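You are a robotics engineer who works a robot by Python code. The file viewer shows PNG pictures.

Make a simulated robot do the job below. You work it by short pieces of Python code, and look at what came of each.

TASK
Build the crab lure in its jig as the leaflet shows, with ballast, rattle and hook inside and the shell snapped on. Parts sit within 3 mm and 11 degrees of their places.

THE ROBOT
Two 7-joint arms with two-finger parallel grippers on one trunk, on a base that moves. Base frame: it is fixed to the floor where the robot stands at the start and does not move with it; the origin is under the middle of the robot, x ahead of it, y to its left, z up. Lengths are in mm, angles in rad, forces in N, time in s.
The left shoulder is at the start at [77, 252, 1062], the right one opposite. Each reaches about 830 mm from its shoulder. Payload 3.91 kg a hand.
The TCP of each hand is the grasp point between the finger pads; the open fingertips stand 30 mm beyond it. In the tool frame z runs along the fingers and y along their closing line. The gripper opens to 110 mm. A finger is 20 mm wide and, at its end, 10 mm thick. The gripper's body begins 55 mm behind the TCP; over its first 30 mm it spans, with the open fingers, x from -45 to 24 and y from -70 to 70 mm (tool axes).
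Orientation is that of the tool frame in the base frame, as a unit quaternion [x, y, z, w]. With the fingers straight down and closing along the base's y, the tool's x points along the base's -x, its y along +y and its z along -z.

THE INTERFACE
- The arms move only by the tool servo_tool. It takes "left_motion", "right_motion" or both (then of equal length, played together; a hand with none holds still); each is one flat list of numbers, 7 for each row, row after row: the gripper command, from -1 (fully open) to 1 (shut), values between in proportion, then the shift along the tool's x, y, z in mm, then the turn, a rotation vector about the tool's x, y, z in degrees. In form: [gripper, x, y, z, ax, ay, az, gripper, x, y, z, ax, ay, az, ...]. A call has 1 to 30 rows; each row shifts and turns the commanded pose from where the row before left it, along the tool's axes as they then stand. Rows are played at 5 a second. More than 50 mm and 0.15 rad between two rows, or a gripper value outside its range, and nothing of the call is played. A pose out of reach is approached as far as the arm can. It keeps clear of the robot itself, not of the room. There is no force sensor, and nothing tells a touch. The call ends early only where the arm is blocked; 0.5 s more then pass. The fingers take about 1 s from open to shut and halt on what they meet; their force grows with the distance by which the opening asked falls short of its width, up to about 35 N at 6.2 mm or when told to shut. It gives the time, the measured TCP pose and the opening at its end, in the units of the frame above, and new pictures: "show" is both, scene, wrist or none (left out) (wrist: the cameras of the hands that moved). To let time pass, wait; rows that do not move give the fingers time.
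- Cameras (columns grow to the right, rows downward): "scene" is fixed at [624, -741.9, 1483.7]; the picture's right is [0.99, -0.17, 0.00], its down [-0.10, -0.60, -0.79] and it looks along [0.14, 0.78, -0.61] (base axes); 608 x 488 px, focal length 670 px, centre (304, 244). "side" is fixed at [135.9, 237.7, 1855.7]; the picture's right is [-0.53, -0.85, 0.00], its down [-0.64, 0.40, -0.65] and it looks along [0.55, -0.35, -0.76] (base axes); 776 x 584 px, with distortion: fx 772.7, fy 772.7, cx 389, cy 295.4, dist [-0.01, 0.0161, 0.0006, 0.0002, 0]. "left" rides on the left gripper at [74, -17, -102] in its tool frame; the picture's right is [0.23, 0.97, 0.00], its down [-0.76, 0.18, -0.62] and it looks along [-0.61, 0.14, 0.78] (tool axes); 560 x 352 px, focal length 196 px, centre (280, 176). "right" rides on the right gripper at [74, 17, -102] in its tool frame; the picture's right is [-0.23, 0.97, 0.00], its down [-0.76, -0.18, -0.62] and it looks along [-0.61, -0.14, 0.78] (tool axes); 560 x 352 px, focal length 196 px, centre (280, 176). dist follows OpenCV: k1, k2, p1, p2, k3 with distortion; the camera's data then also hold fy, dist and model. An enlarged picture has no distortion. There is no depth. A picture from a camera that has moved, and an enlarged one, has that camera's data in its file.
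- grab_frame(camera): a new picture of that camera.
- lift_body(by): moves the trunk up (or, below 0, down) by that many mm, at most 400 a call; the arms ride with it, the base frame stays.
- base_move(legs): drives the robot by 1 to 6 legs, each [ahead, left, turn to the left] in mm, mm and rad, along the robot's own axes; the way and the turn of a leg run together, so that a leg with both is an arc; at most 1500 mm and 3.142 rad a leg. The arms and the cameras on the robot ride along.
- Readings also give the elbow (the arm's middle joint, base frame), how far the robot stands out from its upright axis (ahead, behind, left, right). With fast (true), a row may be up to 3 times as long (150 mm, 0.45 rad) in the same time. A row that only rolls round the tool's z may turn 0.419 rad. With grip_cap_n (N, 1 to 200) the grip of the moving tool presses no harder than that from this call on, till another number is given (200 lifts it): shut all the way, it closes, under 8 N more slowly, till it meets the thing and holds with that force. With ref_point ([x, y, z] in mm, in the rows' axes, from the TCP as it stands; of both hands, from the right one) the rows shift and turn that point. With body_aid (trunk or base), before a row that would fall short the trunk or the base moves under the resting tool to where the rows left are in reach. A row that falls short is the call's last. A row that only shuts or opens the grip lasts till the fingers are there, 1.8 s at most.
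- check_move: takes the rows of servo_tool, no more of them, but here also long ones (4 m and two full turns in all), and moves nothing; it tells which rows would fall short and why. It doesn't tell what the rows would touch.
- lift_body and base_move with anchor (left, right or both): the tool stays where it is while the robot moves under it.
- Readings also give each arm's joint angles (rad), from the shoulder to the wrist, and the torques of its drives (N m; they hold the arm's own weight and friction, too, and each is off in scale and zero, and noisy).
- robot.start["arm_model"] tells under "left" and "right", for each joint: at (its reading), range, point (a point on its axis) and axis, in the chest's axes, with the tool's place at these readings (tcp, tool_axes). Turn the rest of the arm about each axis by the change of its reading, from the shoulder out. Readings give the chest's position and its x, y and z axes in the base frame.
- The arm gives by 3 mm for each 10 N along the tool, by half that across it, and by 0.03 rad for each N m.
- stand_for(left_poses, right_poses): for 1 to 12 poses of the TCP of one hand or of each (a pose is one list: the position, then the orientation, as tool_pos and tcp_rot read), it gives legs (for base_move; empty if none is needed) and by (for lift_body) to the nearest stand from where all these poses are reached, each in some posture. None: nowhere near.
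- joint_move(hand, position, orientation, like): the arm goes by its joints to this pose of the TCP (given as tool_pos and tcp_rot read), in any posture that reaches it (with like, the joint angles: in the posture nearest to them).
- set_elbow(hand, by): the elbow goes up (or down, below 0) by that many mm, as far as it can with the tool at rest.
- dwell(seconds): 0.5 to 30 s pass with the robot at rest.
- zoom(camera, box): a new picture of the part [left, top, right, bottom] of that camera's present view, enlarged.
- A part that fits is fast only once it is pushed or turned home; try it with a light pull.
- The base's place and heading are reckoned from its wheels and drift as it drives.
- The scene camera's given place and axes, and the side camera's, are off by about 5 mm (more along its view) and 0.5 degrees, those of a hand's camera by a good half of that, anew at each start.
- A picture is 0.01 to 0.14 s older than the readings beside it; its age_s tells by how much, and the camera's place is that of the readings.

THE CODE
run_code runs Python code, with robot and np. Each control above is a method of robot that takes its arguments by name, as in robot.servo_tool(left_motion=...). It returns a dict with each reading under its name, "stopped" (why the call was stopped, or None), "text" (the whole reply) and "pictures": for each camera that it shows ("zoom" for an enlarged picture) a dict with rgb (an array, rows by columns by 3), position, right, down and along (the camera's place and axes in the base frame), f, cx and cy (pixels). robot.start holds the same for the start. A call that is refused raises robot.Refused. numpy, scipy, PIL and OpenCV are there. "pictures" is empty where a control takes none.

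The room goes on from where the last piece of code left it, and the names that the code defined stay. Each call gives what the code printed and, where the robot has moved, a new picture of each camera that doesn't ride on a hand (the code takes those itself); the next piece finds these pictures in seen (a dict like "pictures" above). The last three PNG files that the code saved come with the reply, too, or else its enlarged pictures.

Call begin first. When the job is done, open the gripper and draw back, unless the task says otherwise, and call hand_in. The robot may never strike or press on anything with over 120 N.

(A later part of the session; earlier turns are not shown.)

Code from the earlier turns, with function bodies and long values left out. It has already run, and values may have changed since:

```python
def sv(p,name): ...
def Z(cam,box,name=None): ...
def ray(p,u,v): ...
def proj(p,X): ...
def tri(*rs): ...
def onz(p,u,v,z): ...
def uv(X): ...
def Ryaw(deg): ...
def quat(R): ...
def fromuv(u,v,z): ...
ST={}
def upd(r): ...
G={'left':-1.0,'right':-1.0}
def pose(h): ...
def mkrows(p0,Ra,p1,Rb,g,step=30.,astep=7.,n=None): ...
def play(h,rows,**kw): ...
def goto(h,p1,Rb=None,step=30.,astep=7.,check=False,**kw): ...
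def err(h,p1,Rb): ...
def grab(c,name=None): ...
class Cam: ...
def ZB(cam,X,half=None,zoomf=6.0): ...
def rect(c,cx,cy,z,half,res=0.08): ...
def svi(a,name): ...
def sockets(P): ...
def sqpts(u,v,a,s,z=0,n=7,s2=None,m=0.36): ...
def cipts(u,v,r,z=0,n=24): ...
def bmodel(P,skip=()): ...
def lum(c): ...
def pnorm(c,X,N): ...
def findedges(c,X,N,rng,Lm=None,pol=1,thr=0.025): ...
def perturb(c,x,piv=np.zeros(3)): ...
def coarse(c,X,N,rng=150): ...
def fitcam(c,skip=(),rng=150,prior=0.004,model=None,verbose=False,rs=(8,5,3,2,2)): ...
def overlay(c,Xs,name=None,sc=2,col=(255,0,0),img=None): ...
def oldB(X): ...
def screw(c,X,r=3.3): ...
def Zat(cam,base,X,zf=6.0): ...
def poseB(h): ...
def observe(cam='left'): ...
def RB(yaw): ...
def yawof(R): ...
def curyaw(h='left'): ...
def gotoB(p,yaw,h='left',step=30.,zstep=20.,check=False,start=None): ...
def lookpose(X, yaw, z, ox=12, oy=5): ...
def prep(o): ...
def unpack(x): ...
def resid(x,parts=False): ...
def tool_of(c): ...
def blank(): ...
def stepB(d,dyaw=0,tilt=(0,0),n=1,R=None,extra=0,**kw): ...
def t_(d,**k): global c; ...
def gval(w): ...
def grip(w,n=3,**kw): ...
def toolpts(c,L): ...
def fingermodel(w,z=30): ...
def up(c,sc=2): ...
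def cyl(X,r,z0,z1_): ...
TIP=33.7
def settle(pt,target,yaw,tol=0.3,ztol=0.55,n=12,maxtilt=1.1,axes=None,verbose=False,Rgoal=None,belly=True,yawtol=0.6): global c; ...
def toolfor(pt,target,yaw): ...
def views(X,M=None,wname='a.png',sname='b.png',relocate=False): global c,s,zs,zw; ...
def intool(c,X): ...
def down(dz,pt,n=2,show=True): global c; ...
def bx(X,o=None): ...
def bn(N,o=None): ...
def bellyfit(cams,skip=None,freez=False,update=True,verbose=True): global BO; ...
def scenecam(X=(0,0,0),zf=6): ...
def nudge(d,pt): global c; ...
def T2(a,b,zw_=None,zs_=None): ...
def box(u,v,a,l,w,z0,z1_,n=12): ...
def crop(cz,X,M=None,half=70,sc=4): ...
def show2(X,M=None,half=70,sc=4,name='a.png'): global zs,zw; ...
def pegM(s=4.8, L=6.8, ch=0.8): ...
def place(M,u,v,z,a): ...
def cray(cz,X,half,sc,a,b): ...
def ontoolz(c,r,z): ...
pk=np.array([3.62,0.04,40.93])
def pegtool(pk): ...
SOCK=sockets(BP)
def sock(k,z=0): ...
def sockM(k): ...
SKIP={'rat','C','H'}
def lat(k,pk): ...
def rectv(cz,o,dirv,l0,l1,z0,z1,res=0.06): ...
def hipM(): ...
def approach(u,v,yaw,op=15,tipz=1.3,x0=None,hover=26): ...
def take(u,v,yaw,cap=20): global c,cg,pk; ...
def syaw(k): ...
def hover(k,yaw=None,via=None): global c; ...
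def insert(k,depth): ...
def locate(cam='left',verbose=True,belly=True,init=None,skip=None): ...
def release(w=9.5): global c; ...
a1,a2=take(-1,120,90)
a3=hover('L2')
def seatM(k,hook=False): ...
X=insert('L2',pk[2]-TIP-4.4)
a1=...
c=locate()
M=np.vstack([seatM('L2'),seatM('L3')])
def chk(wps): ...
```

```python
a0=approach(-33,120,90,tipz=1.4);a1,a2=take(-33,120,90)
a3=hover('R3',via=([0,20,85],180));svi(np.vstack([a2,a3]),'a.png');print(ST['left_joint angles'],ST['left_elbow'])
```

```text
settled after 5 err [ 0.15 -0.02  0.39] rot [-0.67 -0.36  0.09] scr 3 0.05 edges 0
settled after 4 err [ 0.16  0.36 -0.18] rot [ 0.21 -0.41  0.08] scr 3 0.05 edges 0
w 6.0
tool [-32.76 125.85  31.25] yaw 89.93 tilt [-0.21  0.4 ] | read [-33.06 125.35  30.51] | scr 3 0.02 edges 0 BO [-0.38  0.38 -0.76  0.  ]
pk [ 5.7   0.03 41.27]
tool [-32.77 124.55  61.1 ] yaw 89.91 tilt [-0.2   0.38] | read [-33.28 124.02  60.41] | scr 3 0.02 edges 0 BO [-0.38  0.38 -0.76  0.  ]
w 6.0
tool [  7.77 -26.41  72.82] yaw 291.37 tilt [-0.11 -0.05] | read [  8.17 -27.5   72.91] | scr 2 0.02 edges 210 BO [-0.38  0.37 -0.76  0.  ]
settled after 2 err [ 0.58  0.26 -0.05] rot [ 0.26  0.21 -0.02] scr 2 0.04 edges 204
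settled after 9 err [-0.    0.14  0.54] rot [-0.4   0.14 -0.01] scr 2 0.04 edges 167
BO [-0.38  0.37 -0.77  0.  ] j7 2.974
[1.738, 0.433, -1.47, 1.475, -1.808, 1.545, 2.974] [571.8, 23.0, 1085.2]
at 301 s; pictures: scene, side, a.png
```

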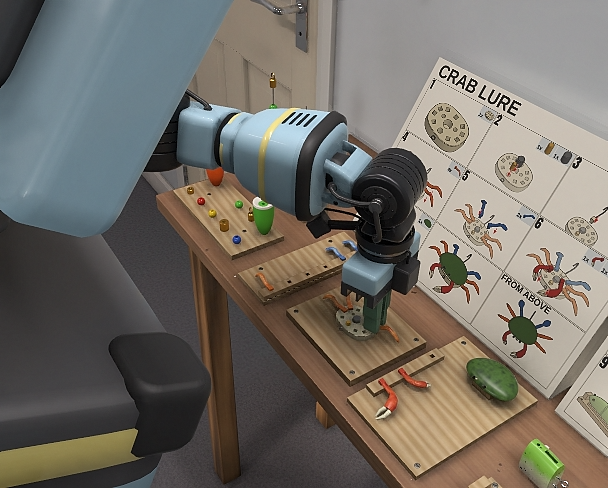

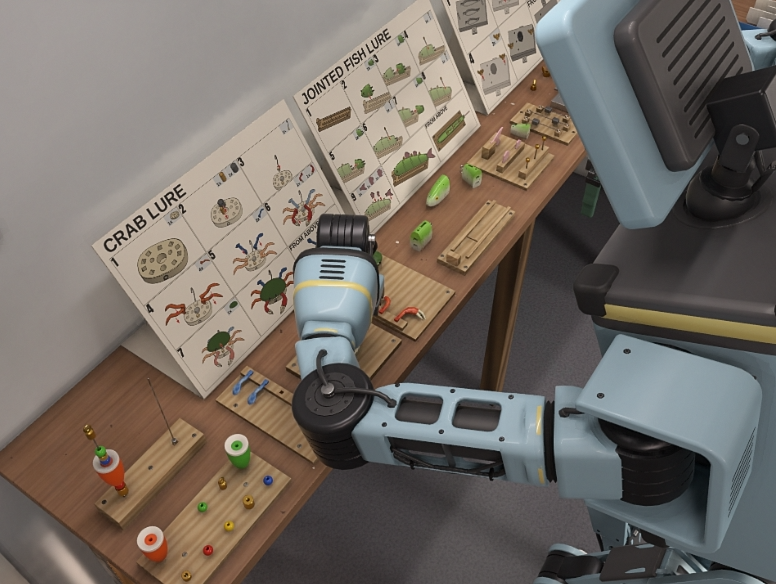

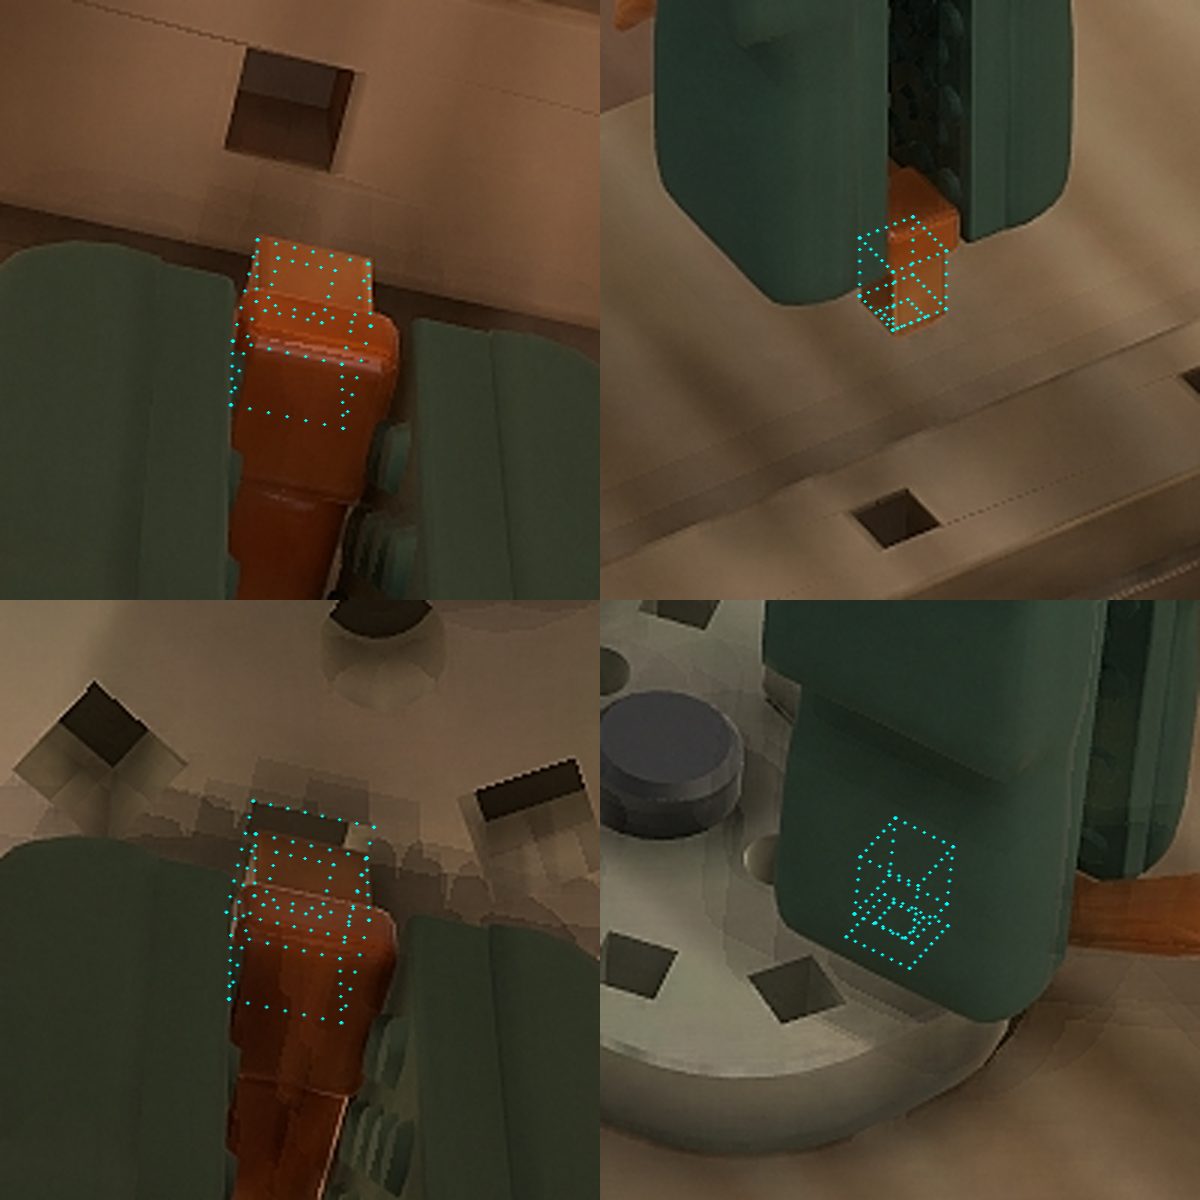

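```python
def insert(k,depth):
    SKIP.add(k)
    X=toolpts(c,pk);X=down(X[2]+1.3,pk);print(lat(k,pk))
    for i in range(3):
        if X[2]<-0.3: break
        X=nudge(np.r_[lat(k,pk),-0.4],pk)
    if X[2]>-0.3: print('NOT IN');return X
    for i in range(3):
        if X[2]<-depth+0.7: break
        z0=X[2];X=down(min(3,X[2]+depth),pk);print(lat(k,pk))
        if z0-X[2]<0.3 and X[2]<-1.2: break
    return X
X=insert('R3',5.8)
assert X[2]<-4.5
release(10);stepB([0,0,14],n=1,extra=2);c=locate()
b1=show2(sock('R3',3),seatM('R3'),150,2,None)
gotoB([-10,30,90],180)
a0=approach(-65,120,90,tipz=1.6);a1,a2=take(-65,120,90)
a3=hover('R2',via=([0,20,85],180));svi(b1,'b.png');svi(np.vstack([a2,a3]),'a.png')
```

```text
down 3.7556005460246693 pt [  5.46 -22.28  -0.89] tipz 6.64 tilt [ 0.44 -0.08] yaw 291.3 w 6.0 tq [17.14, -0.59, 6.21, 0.83] 2 135
[-0.13  0.07]
down 3 pt [  5.48 -22.34  -3.23] tipz 4.31 tilt [ 0.39 -0.15] yaw 291.3 w 6.0 tq [17.44, -0.19, 6.01, 0.73] 2 131
[-0.13  0.14]
down 2.569520839643938 pt [  5.49 -22.42  -6.12] tipz 1.43 tilt [ 0.32 -0.16] yaw 291.3 w 6.0 tq [16.71, -0.48, 6.1, 1.14] 2 112
[-0.14  0.22]
tool [  6.87 -27.55  66.64] yaw 291.30 tilt [ 0.51 -0.37] | read [  7.35 -27.36  66.61] | scr 2 0.05 edges 185 BO [-0.37  0.37 -0.76  0.  ]
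tool [  6.86 -27.48  80.25] yaw 291.29 tilt [ 0.58 -0.39] | read [  6.68 -27.18  81.61] | scr 2 0.04 edges 183 BO [-0.37  0.38 -0.75  0.  ]
settled after 2 err [-0.26 -0.35 -0.22] rot [ 0.38 -0.03 -0.29] scr 2 0.00 edges 0
settled after 3 err [-0.06  0.03  0.48] rot [-0.47  0.45  0.06] scr 2 0.01 edges 0
w 6.2
tool [-65.12 125.61  31.16] yaw 89.94 tilt [ 0.42 -0.37] | read [-65.4  125.4   32.03] | scr 2 0.00 edges 0 BO [-0.37  0.38 -0.74  0.  ]
pk [ 5.91  0.03 41.12]
tool [-65.59 126.34  61.44] yaw 89.97 tilt [ 0.66 -0.  ] | read [-65.18 125.84  60.73] | scr 2 0.00 edges 0 BO [-0.37  0.38 -0.74  0.  ]
w 6.2
tool [ -4.02 -28.77  73.71] yaw 261.03 tilt [-0.41  0.12] | read [ -3.8  -29.73  72.62] | scr 3 0.10 edges 187 BO [-0.37  0.35 -0.75  0.  ]
settled after 2 err [-0.39  0.21 -0.45] rot [ 0.36 -0.06  0.06] scr 3 0.08 edges 182
settled after 1 err [ 0.25 -0.04  0.54] rot [ 0.29 -0.02  0.02] scr 3 0.13 edges 170
BO [-0.38  0.34 -0.74  0.  ] j7 2.487
at 334 s; pictures: scene, side, b.png, a.png
```

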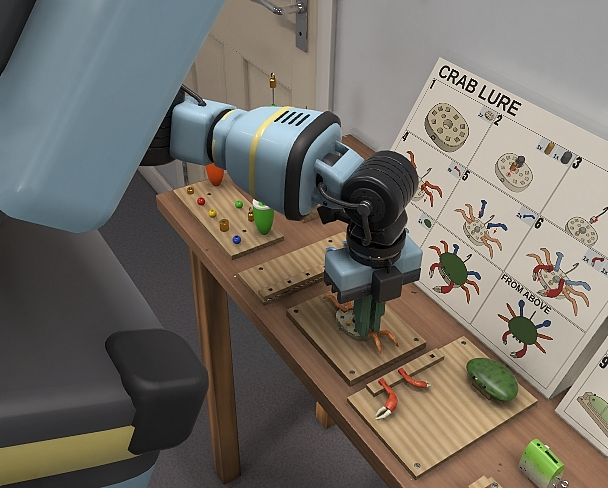

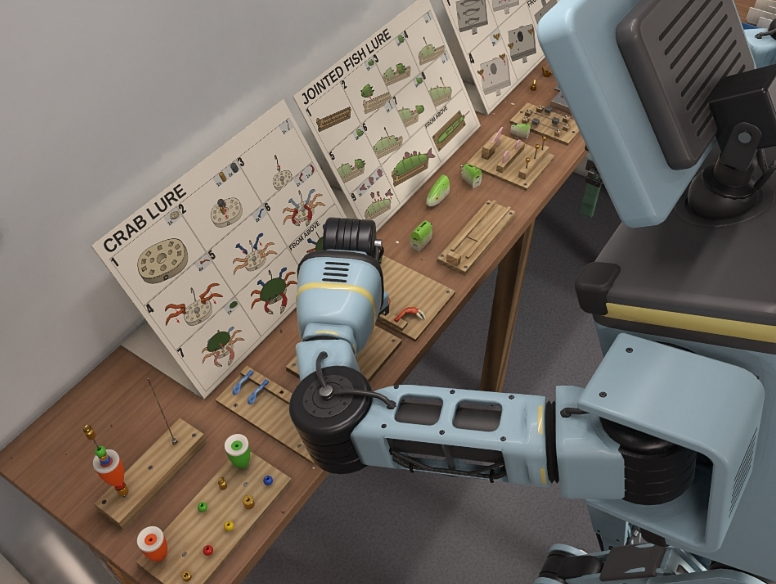

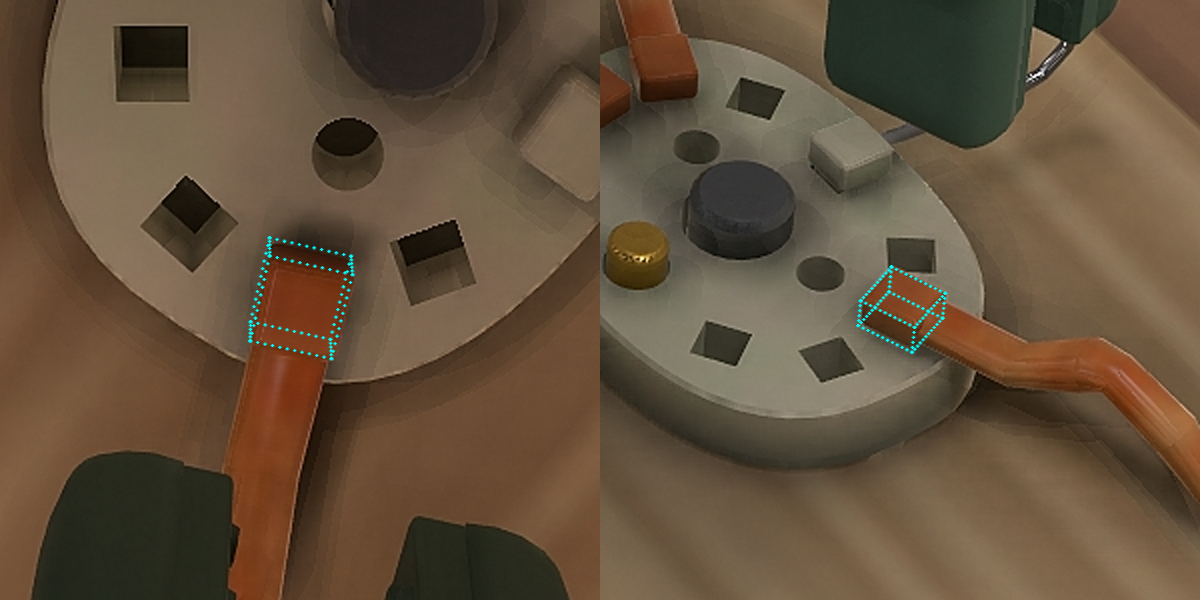

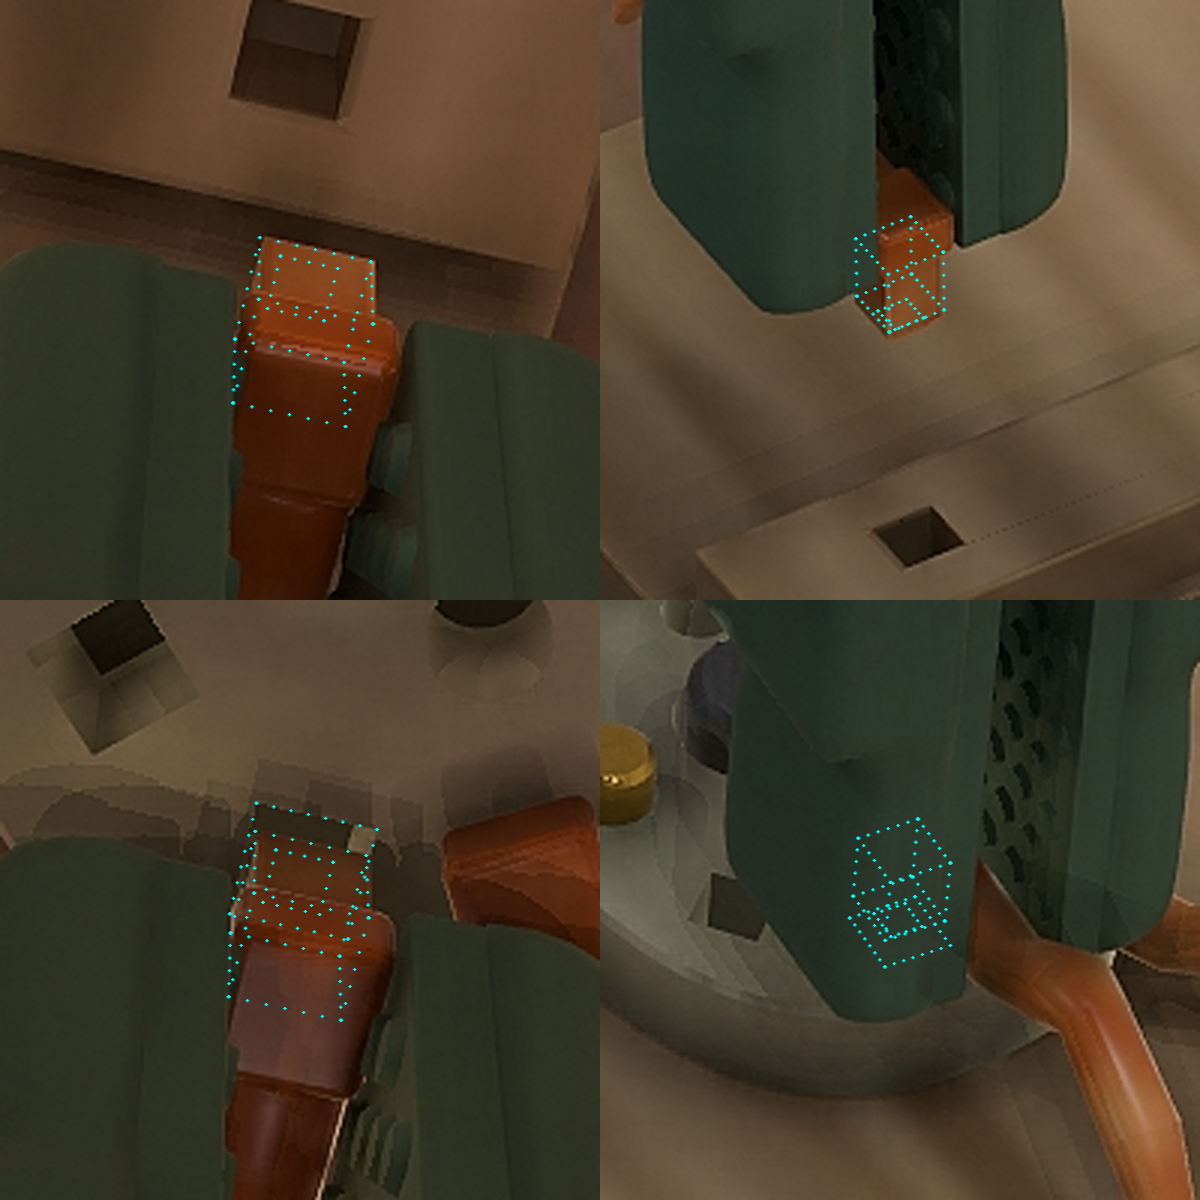

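```python
X=insert('R2',pk[2]-TIP-4.9)
assert X[2]<-1.6
grip(9.5,5);c=locate();b1=show2(sock('R2',3),seatM('R2'),100,3,None)
stepB([0,0,8],R=c.Rt,n=3);stepB([0,0,36],R=c.Rt,n=3,extra=2);c=locate()
b2=show2(sock('R2',3),np.vstack([seatM('R2'),seatM('R3')]),150,2,None);svi(np.vstack([b1,b2]),'a.png')
```

```text
down 3.758744147528776 pt [ -4.9  -23.15  -1.15] tipz 6.31 tilt [-0.28  0.05] yaw 261.2 w 6.2 tq [17.07, -0.3, 6.08, 0.95] 3 147
[0.26 0.04]
down 1.3771275908988354 pt [ -4.97 -23.1   -2.05] tipz 5.40 tilt [-0.25  0.01] yaw 261.3 w 6.2 tq [16.91, -0.69, 5.93, 0.75] 3 139
[ 0.27 -0.05]
tool [ -5.88 -28.83  39.  ] yaw 261.26 tilt [-0.19 -0.06] | read [ -5.38 -29.03  37.52] | scr 3 0.15 edges 134 BO [-0.02 -0.1   2.17  0.  ]
tool [ -5.59 -29.03  82.89] yaw 261.22 tilt [-0.29  0.01] | read [ -4.87 -29.7   82.32] | scr 3 0.05 edges 160 BO [-0.02 -0.02  2.12  0.  ]
at 340 s; pictures: scene, side, a.png
```

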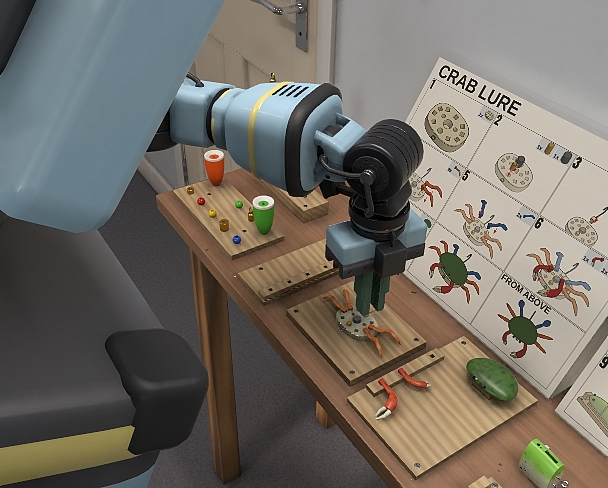

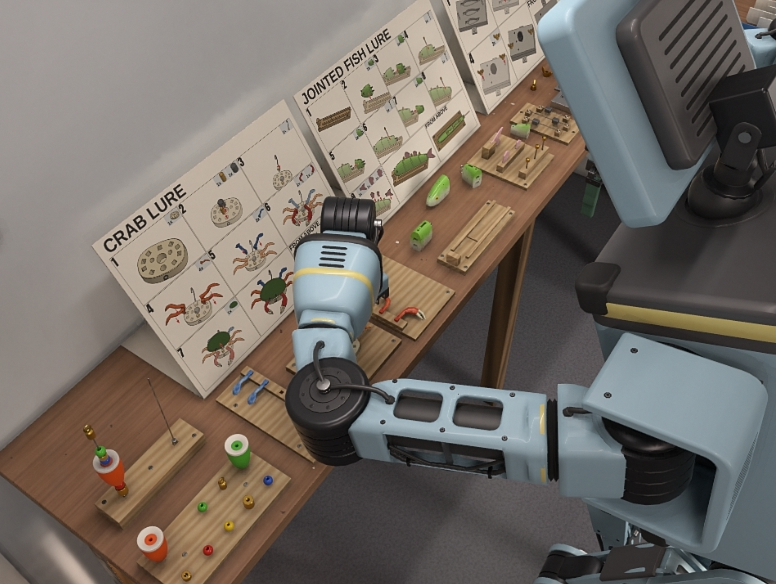

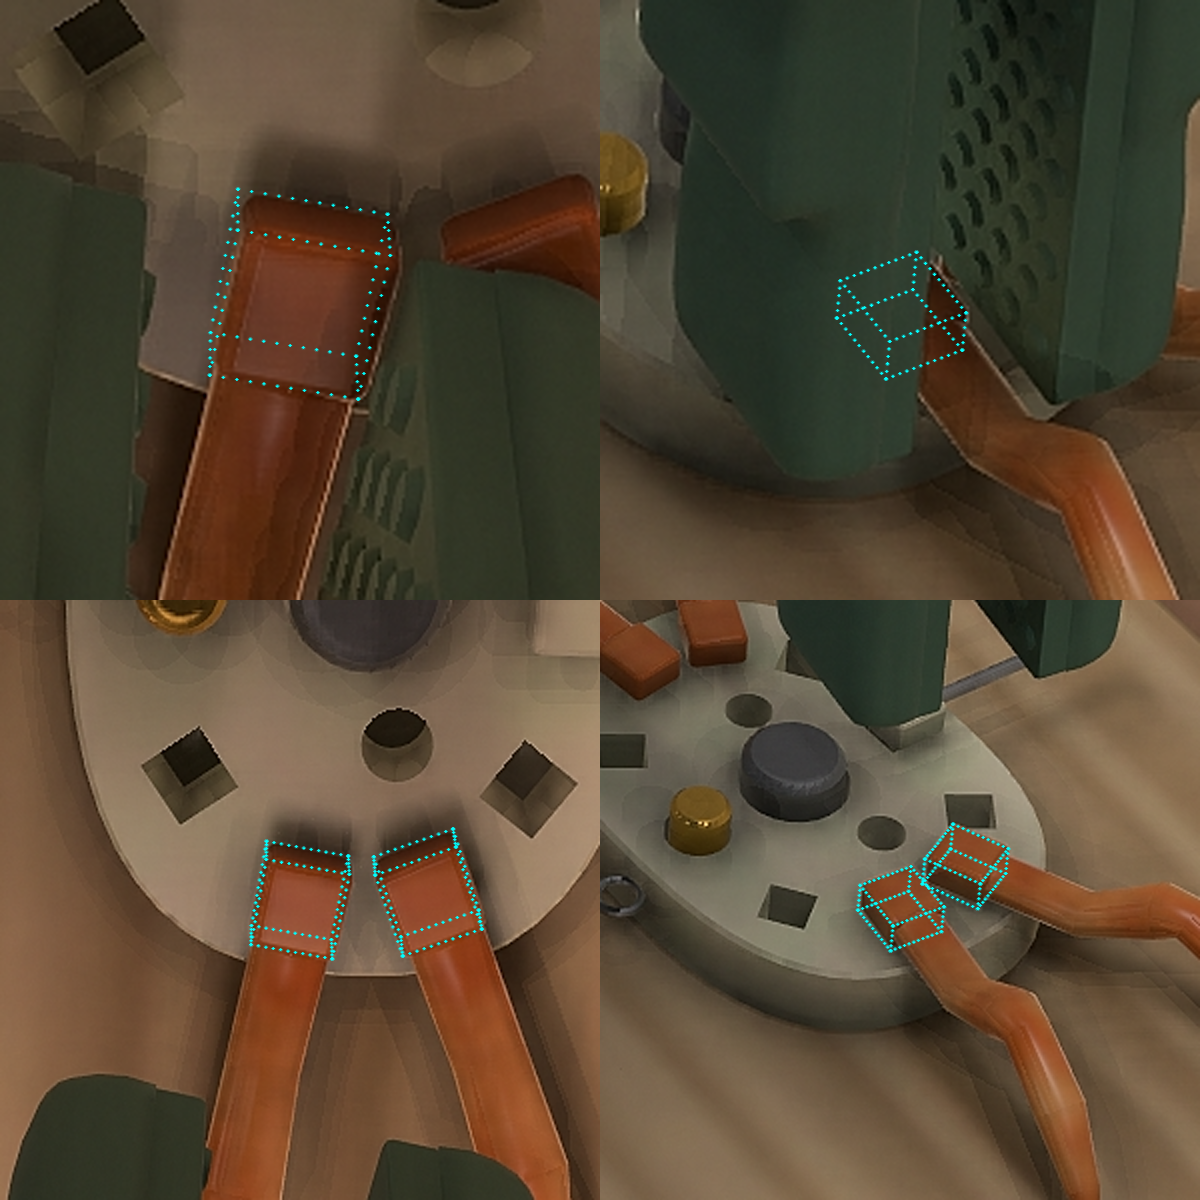

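```python
gotoB([10,30,90],170)
a0=approach(63,120,90,tipz=1.6);a1,a2=take(63,120,90)
a3=hover('L4');svi(a0,'b.png');svi(np.vstack([a2,a3]),'a.png')
```

```text
settled after 1 err [0.2  0.57 0.03] rot [-0.04 -0.23 -0.17] scr 3 0.05 edges 0
settled after 11 err [-0.14  0.4   0.45] rot [ 0.48  0.19 -0.1 ] scr 3 0.02 edges 0
w 5.9
tool [ 63.02 125.92  30.83] yaw 90.10 tilt [-0.48 -0.16] | read [ 62.29 126.37  31.26] | scr 3 0.01 edges 0 BO [-0.02 -0.02  2.12  0.  ]
pk [ 5.57  0.03 40.88]
tool [ 62.39 126.15  61.47] yaw 90.14 tilt [-0.46 -0.13] | read [ 63.11 127.21  60.86] | scr 3 0.07 edges 0 BO [-0.02 -0.02  2.12  0.  ]
w 5.9
tool [16.97 19.4  73.36] yaw 37.14 tilt [-0.17 -0.28] | read [16.16 19.93 72.63] | scr 4 0.11 edges 160 BO [-0.01  0.01  2.12  0.  ]
settled after 3 err [ 0.37 -0.01 -0.14] rot [ 0.15  0.26 -0.03] scr 4 0.07 edges 153
settled after 3 err [ 0.19  0.   -0.1 ] rot [ 0.16  0.24 -0.04] scr 4 0.12 edges 146
BO [0.01 0.   2.13 0.  ] j7 -1.536
at 371 s; pictures: scene, side, b.png, a.png
```

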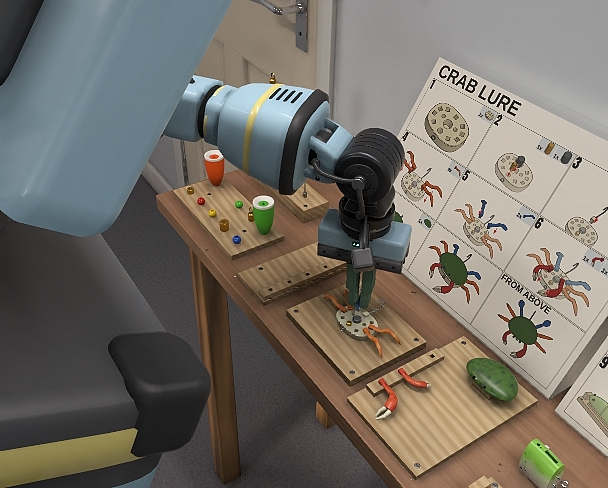

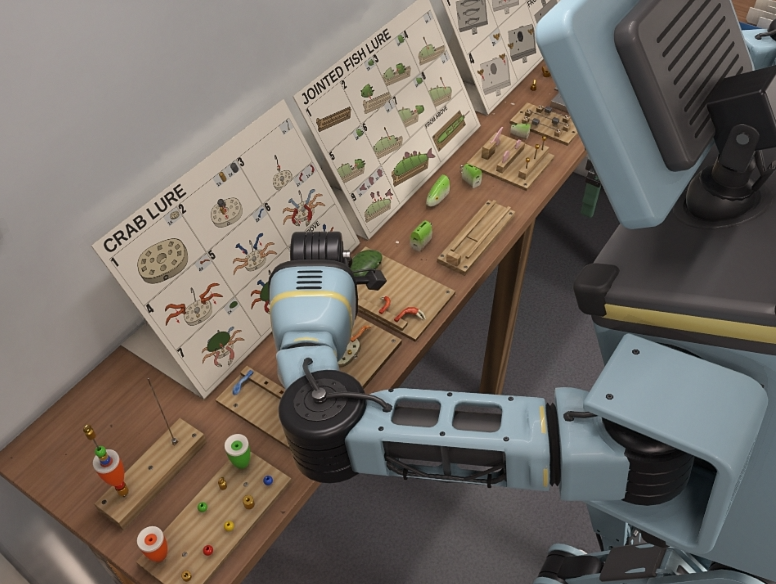

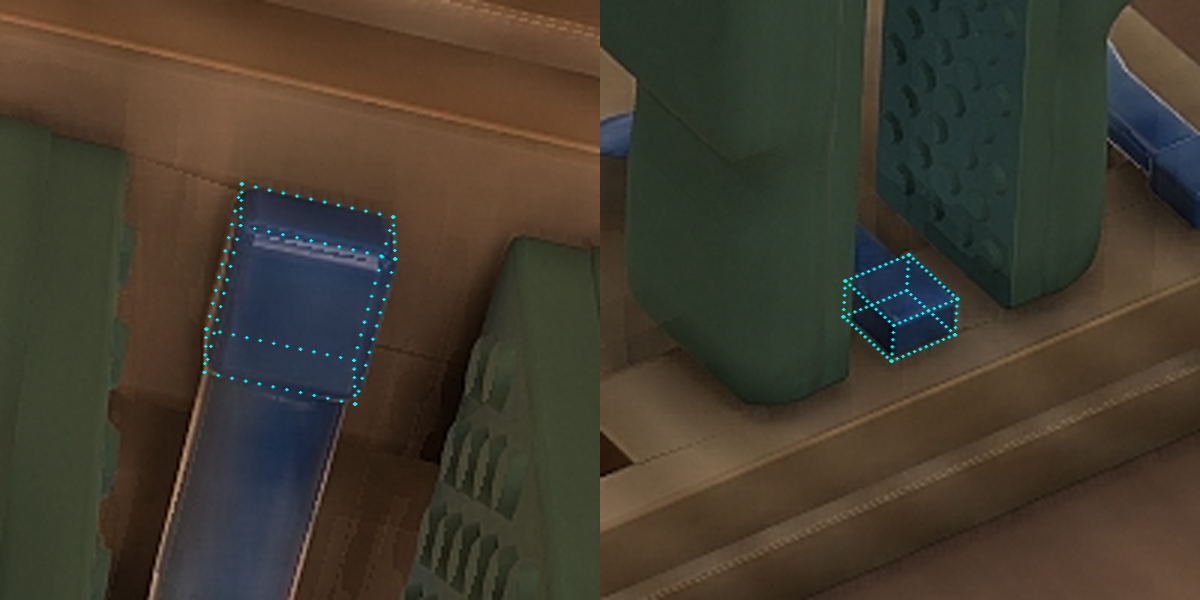

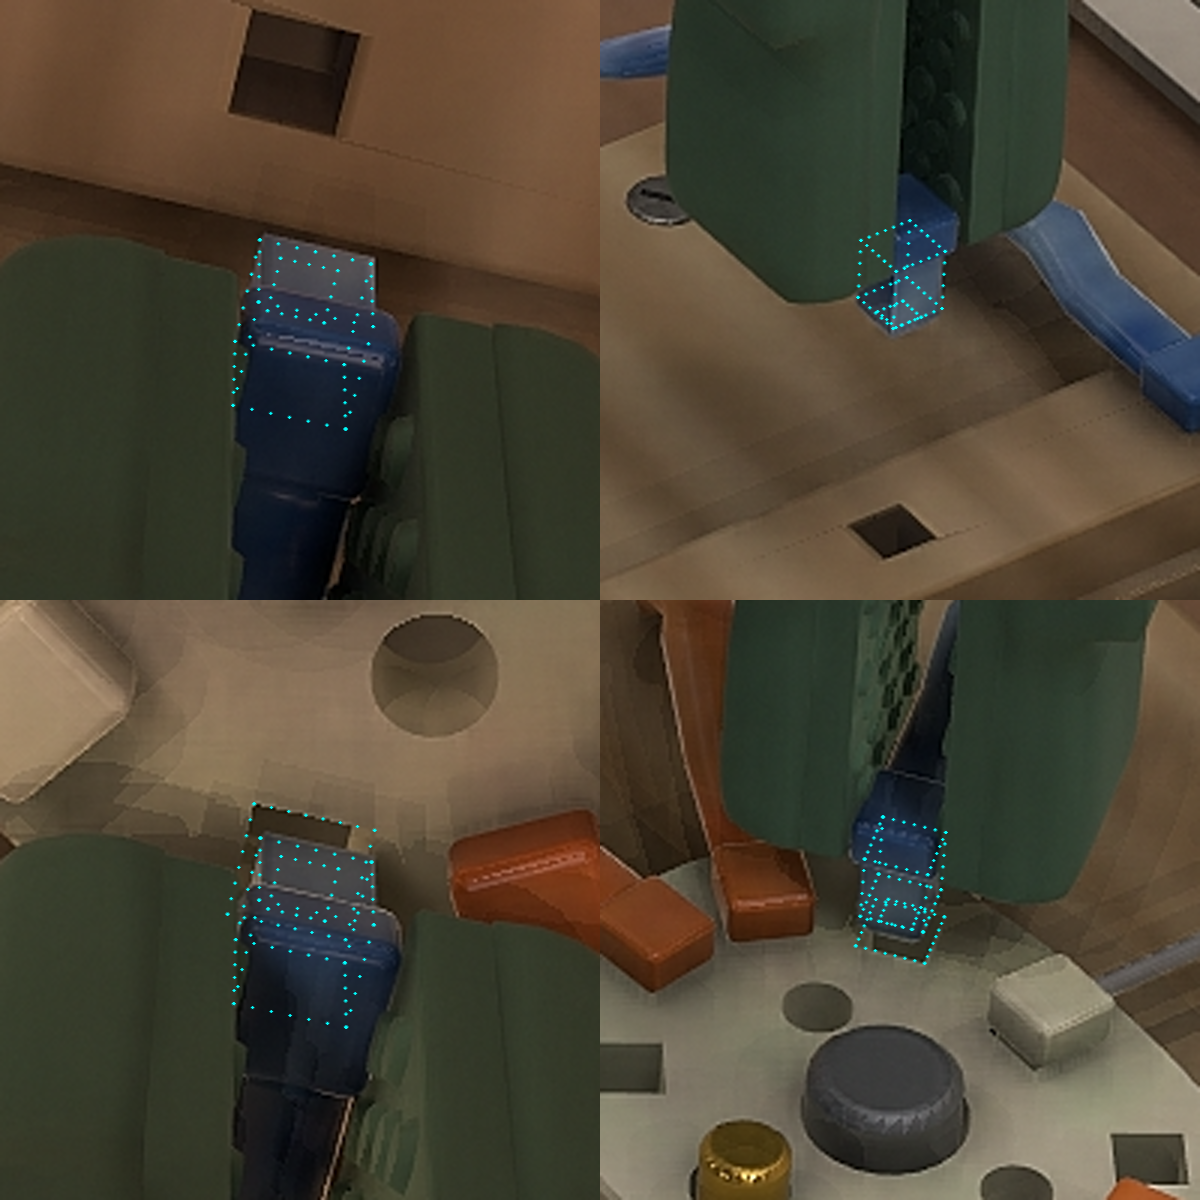

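```python
def finish(k,tipz=4.9,w=9.5,others=()):
    global c
    X=insert(k,pk[2]-TIP-tipz)
    assert X[2]<-1.3
    grip(w,5);c=locate();b1=show2(sock(k,3),seatM(k),100,3,None)
    stepB([0,0,8],R=c.Rt,n=3);stepB([0,0,36],R=c.Rt,n=3,extra=2);c=locate()
    b2=show2(sock(k,3),np.vstack([seatM(j) for j in (k,)+tuple(others)]),150,2,None);svi(np.vstack([b1,b2]),'a.png')
finish('L4',others=('L3','L2'))
grip(15,2)
gotoB([95,126,75],90);c=locate(belly=False);svi(c.img,'b.png')
svi(scenecam([130,120,100],2.5).img,'c.png')
```

```text
down 4.396931160881361 pt [12.67 15.44 -1.48] tipz 5.71 tilt [-0.15 -0.26] yaw 37.1 w 5.9 tq [17.14, -0.05, 6.28, -0.08] 4 126
[0.26 0.06]
down 0.7941967213905539 pt [12.65 15.49 -1.93] tipz 5.26 tilt [-0.16 -0.27] yaw 37.1 w 5.9 tq [16.64, -0.31, 5.78, 0.01] 4 126
[0.3  0.04]
tool [16.85 18.88 39.03] yaw 37.14 tilt [-0.16 -0.25] | read [15.57 19.65 38.73] | scr 4 0.17 edges 128 BO [0.02 0.12 2.13 0.  ]
tool [17.21 18.6  82.6 ] yaw 37.14 tilt [-0.14 -0.28] | read [16.52 18.24 82.63] | scr 4 0.10 edges 132 BO [0.02 0.11 2.12 0.  ]
tool [ 95.75 126.68  75.68] yaw 90.01 tilt [-0.01  0.12] | read [ 95.26 127.46  76.55] | scr 3 0.06 edges 0 BO [0.02 0.11 2.12 0.  ]
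at 379 s; pictures: scene, side, a.png, b.png, c.png
```

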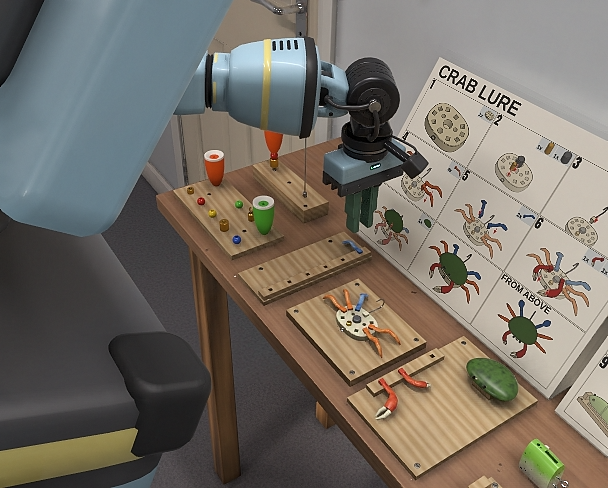

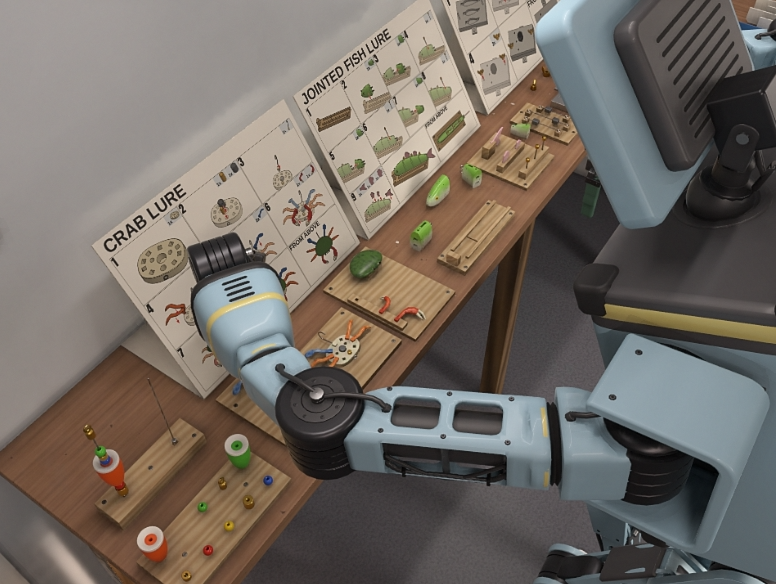

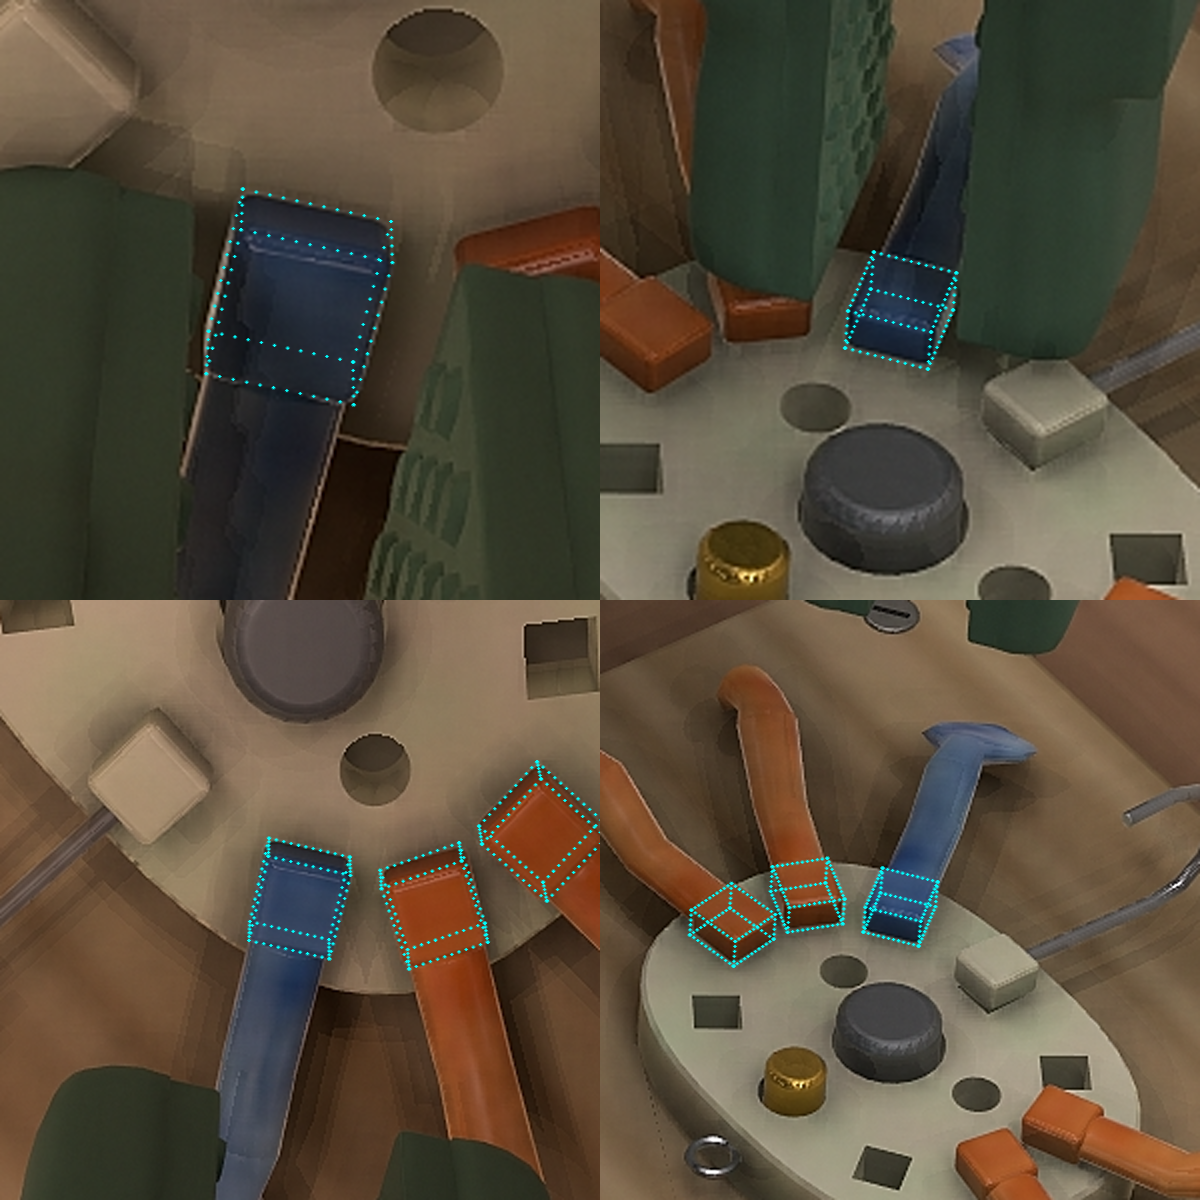

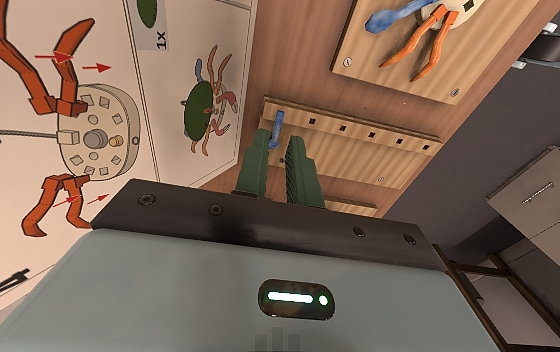

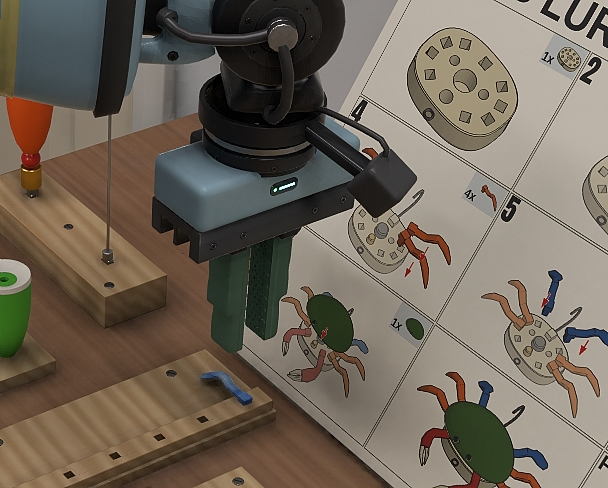

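```python
sc_=scenecam([130,120,100],2.5)
# rattle top in panel 4, and the 1x green shell icon of panel 7, centre of the shell in panel 7
for a,b in [((118,142),(369,240)),((146,8),(415,327)),((198,107),(331,317))]:
    print(tri(c.ray(*a),sc_.ray(*b)))
```

```text
(array([186.85, 124.73,  80.52]), [0.26, 0.26])
(array([172.39,  62.22,  58.93]), [0.12, 0.12])
(array([154.53, 112.92,  41.43]), [2.14, 2.14])
at 379 s; pictures: 2344_zoom.png
```

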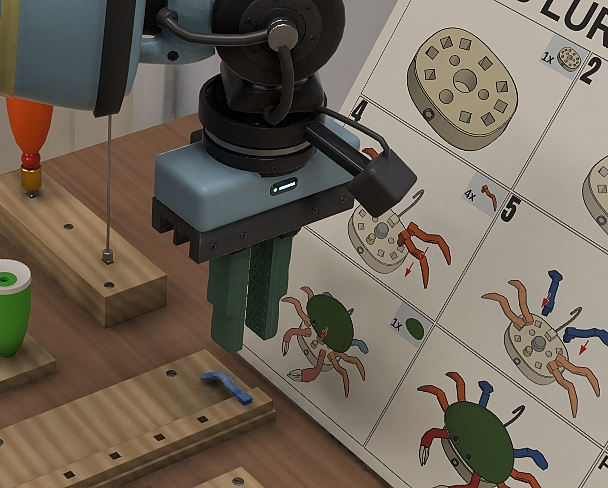

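```python
a0=approach(95,120,90,tipz=1.8);a1,a2=take(95,120,90)
a3=hover('R4',via=([40,60,88],60));svi(np.vstack([a2,a3]),'a.png')
```

```text
settled after 2 err [-0.39  0.6   0.09] rot [-0.08 -0.04 -0.32] scr 4 0.17 edges 0
settled after 5 err [-0.16  0.42  0.02] rot [ 0.63  0.12 -0.34] scr 4 0.16 edges 0
w 6.1
tool [ 95.12 126.02  31.37] yaw 90.32 tilt [-0.63 -0.09] | read [ 95.28 125.83  31.94] | scr 3 0.02 edges 0 BO [0.02 0.11 2.12 0.  ]
pk [ 5.56  0.03 41.43]
tool [ 94.52 125.5   62.55] yaw 90.32 tilt [-0.59 -0.14] | read [ 94.11 125.56  63.74] | scr 3 0.04 edges 0 BO [0.02 0.11 2.12 0.  ]
w 6.1
tool [ 19.11 -16.83  72.16] yaw -33.16 tilt [ 0.13 -0.17] | read [ 19.22 -16.81  72.21] | scr 5 0.12 edges 132 BO [0.02 0.07 2.12 0.  ]
settled after 3 err [ 0.02 -0.19 -0.28] rot [-0.52  0.45  0.11] scr 5 0.22 edges 121
settled after 1 err [ 0.12 -0.03 -0.11] rot [0.14 0.05 0.11] scr 5 0.19 edges 88
BO [0.   0.05 2.12 0.  ] j7 -2.719
at 401 s; pictures: scene, side, a.png
```

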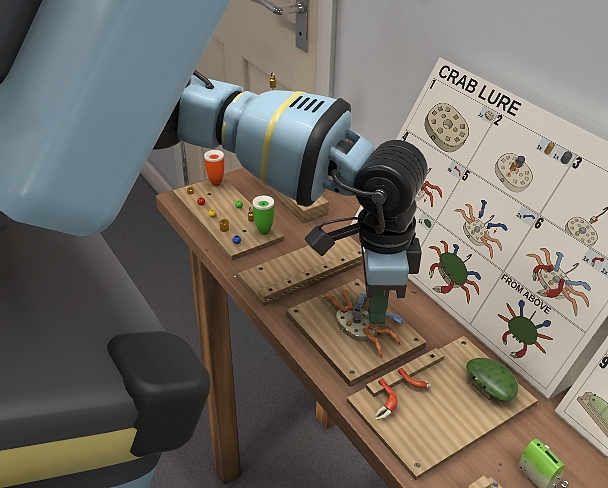

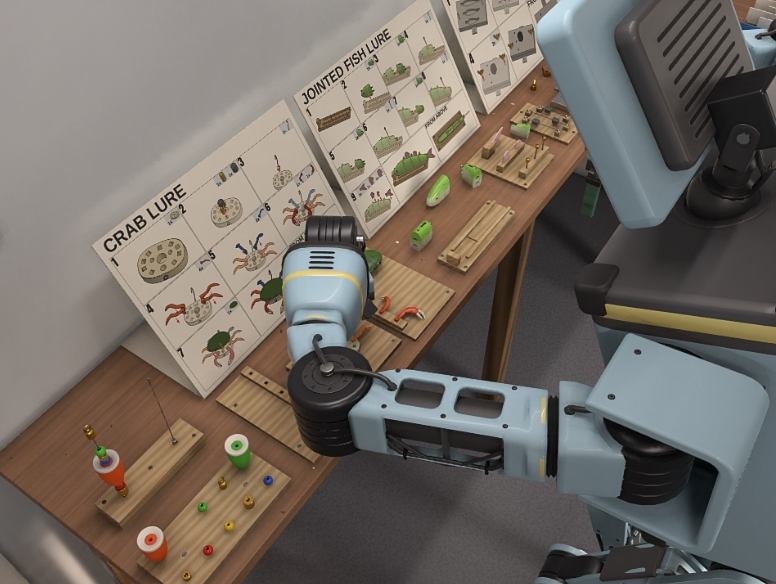

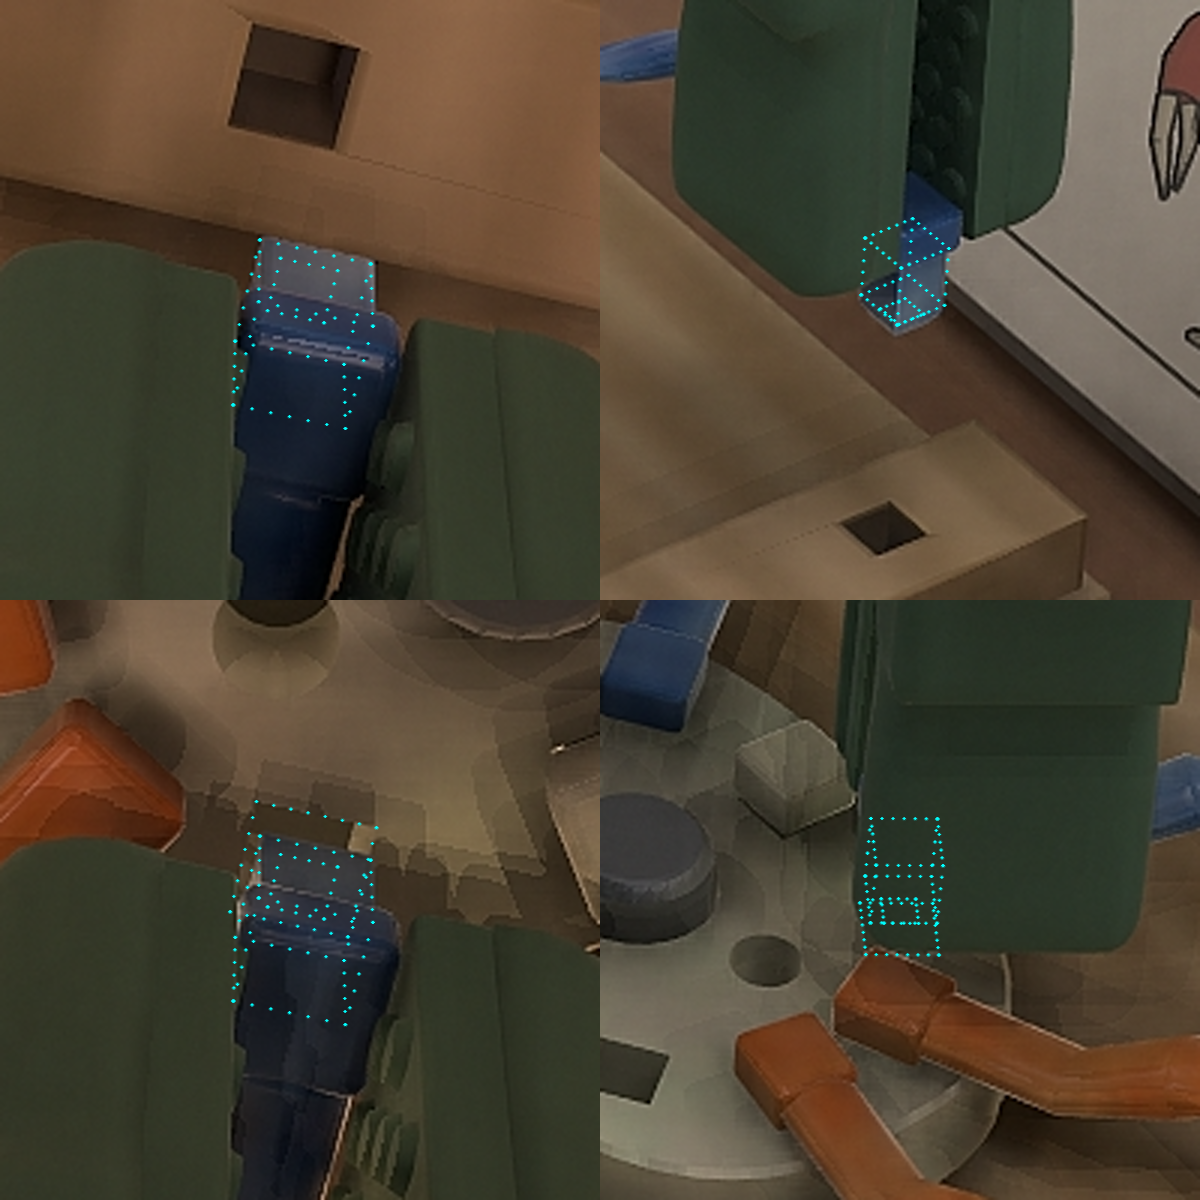

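```python
finish('R4',others=('R3','R2'))
grip(40,1)
gotoB([0,-50,95],120)
gotoB([-22,-105,75],270);c=locate(belly=False)
zl=Cam(Z('scene',[490,285,585,365]));svi(up(zl,1.5),'b.png')
zc=Zat('left',c,np.array([-25,-120,0.]),3.2);svi(up(zc),'c.png')
```

```text
down 4.40878615708112 pt [ 13.49 -15.1   -0.92] tipz 6.83 tilt [-0.12 -0.05] yaw -33.0 w 6.1 tq [18.07, -0.57, 6.35, -0.34] 4 82
[0.3  0.34]
down 1.918158322562368 pt [ 13.43 -15.16  -2.56] tipz 5.18 tilt [-0.1  -0.06] yaw -33.0 w 6.1 tq [17.54, 0.41, 5.76, 0.49] 4 80
[0.32 0.33]
tool [ 17.6  -18.19  39.06] yaw -32.99 tilt [-0.08 -0.1 ] | read [ 18.43 -17.33  38.71] | scr 4 0.15 edges 78 BO [ 0.34 -0.45 -0.14  0.  ]
tool [ 18.41 -17.17  84.18] yaw -32.98 tilt [-0.08 -0.11] | read [ 18.64 -16.67  85.01] | scr 4 0.20 edges 104 BO [ 0.35 -0.41 -0.15  0.  ]
tool [ -22.26 -104.01   75.18] yaw 270.00 tilt [ 0.03 -0.21] | read [ -22.52 -103.46   74.89] | scr 3 0.03 edges 0 BO [ 0.35 -0.41 -0.15  0.  ]
at 417 s; pictures: scene, side, a.png, b.png, c.png
```

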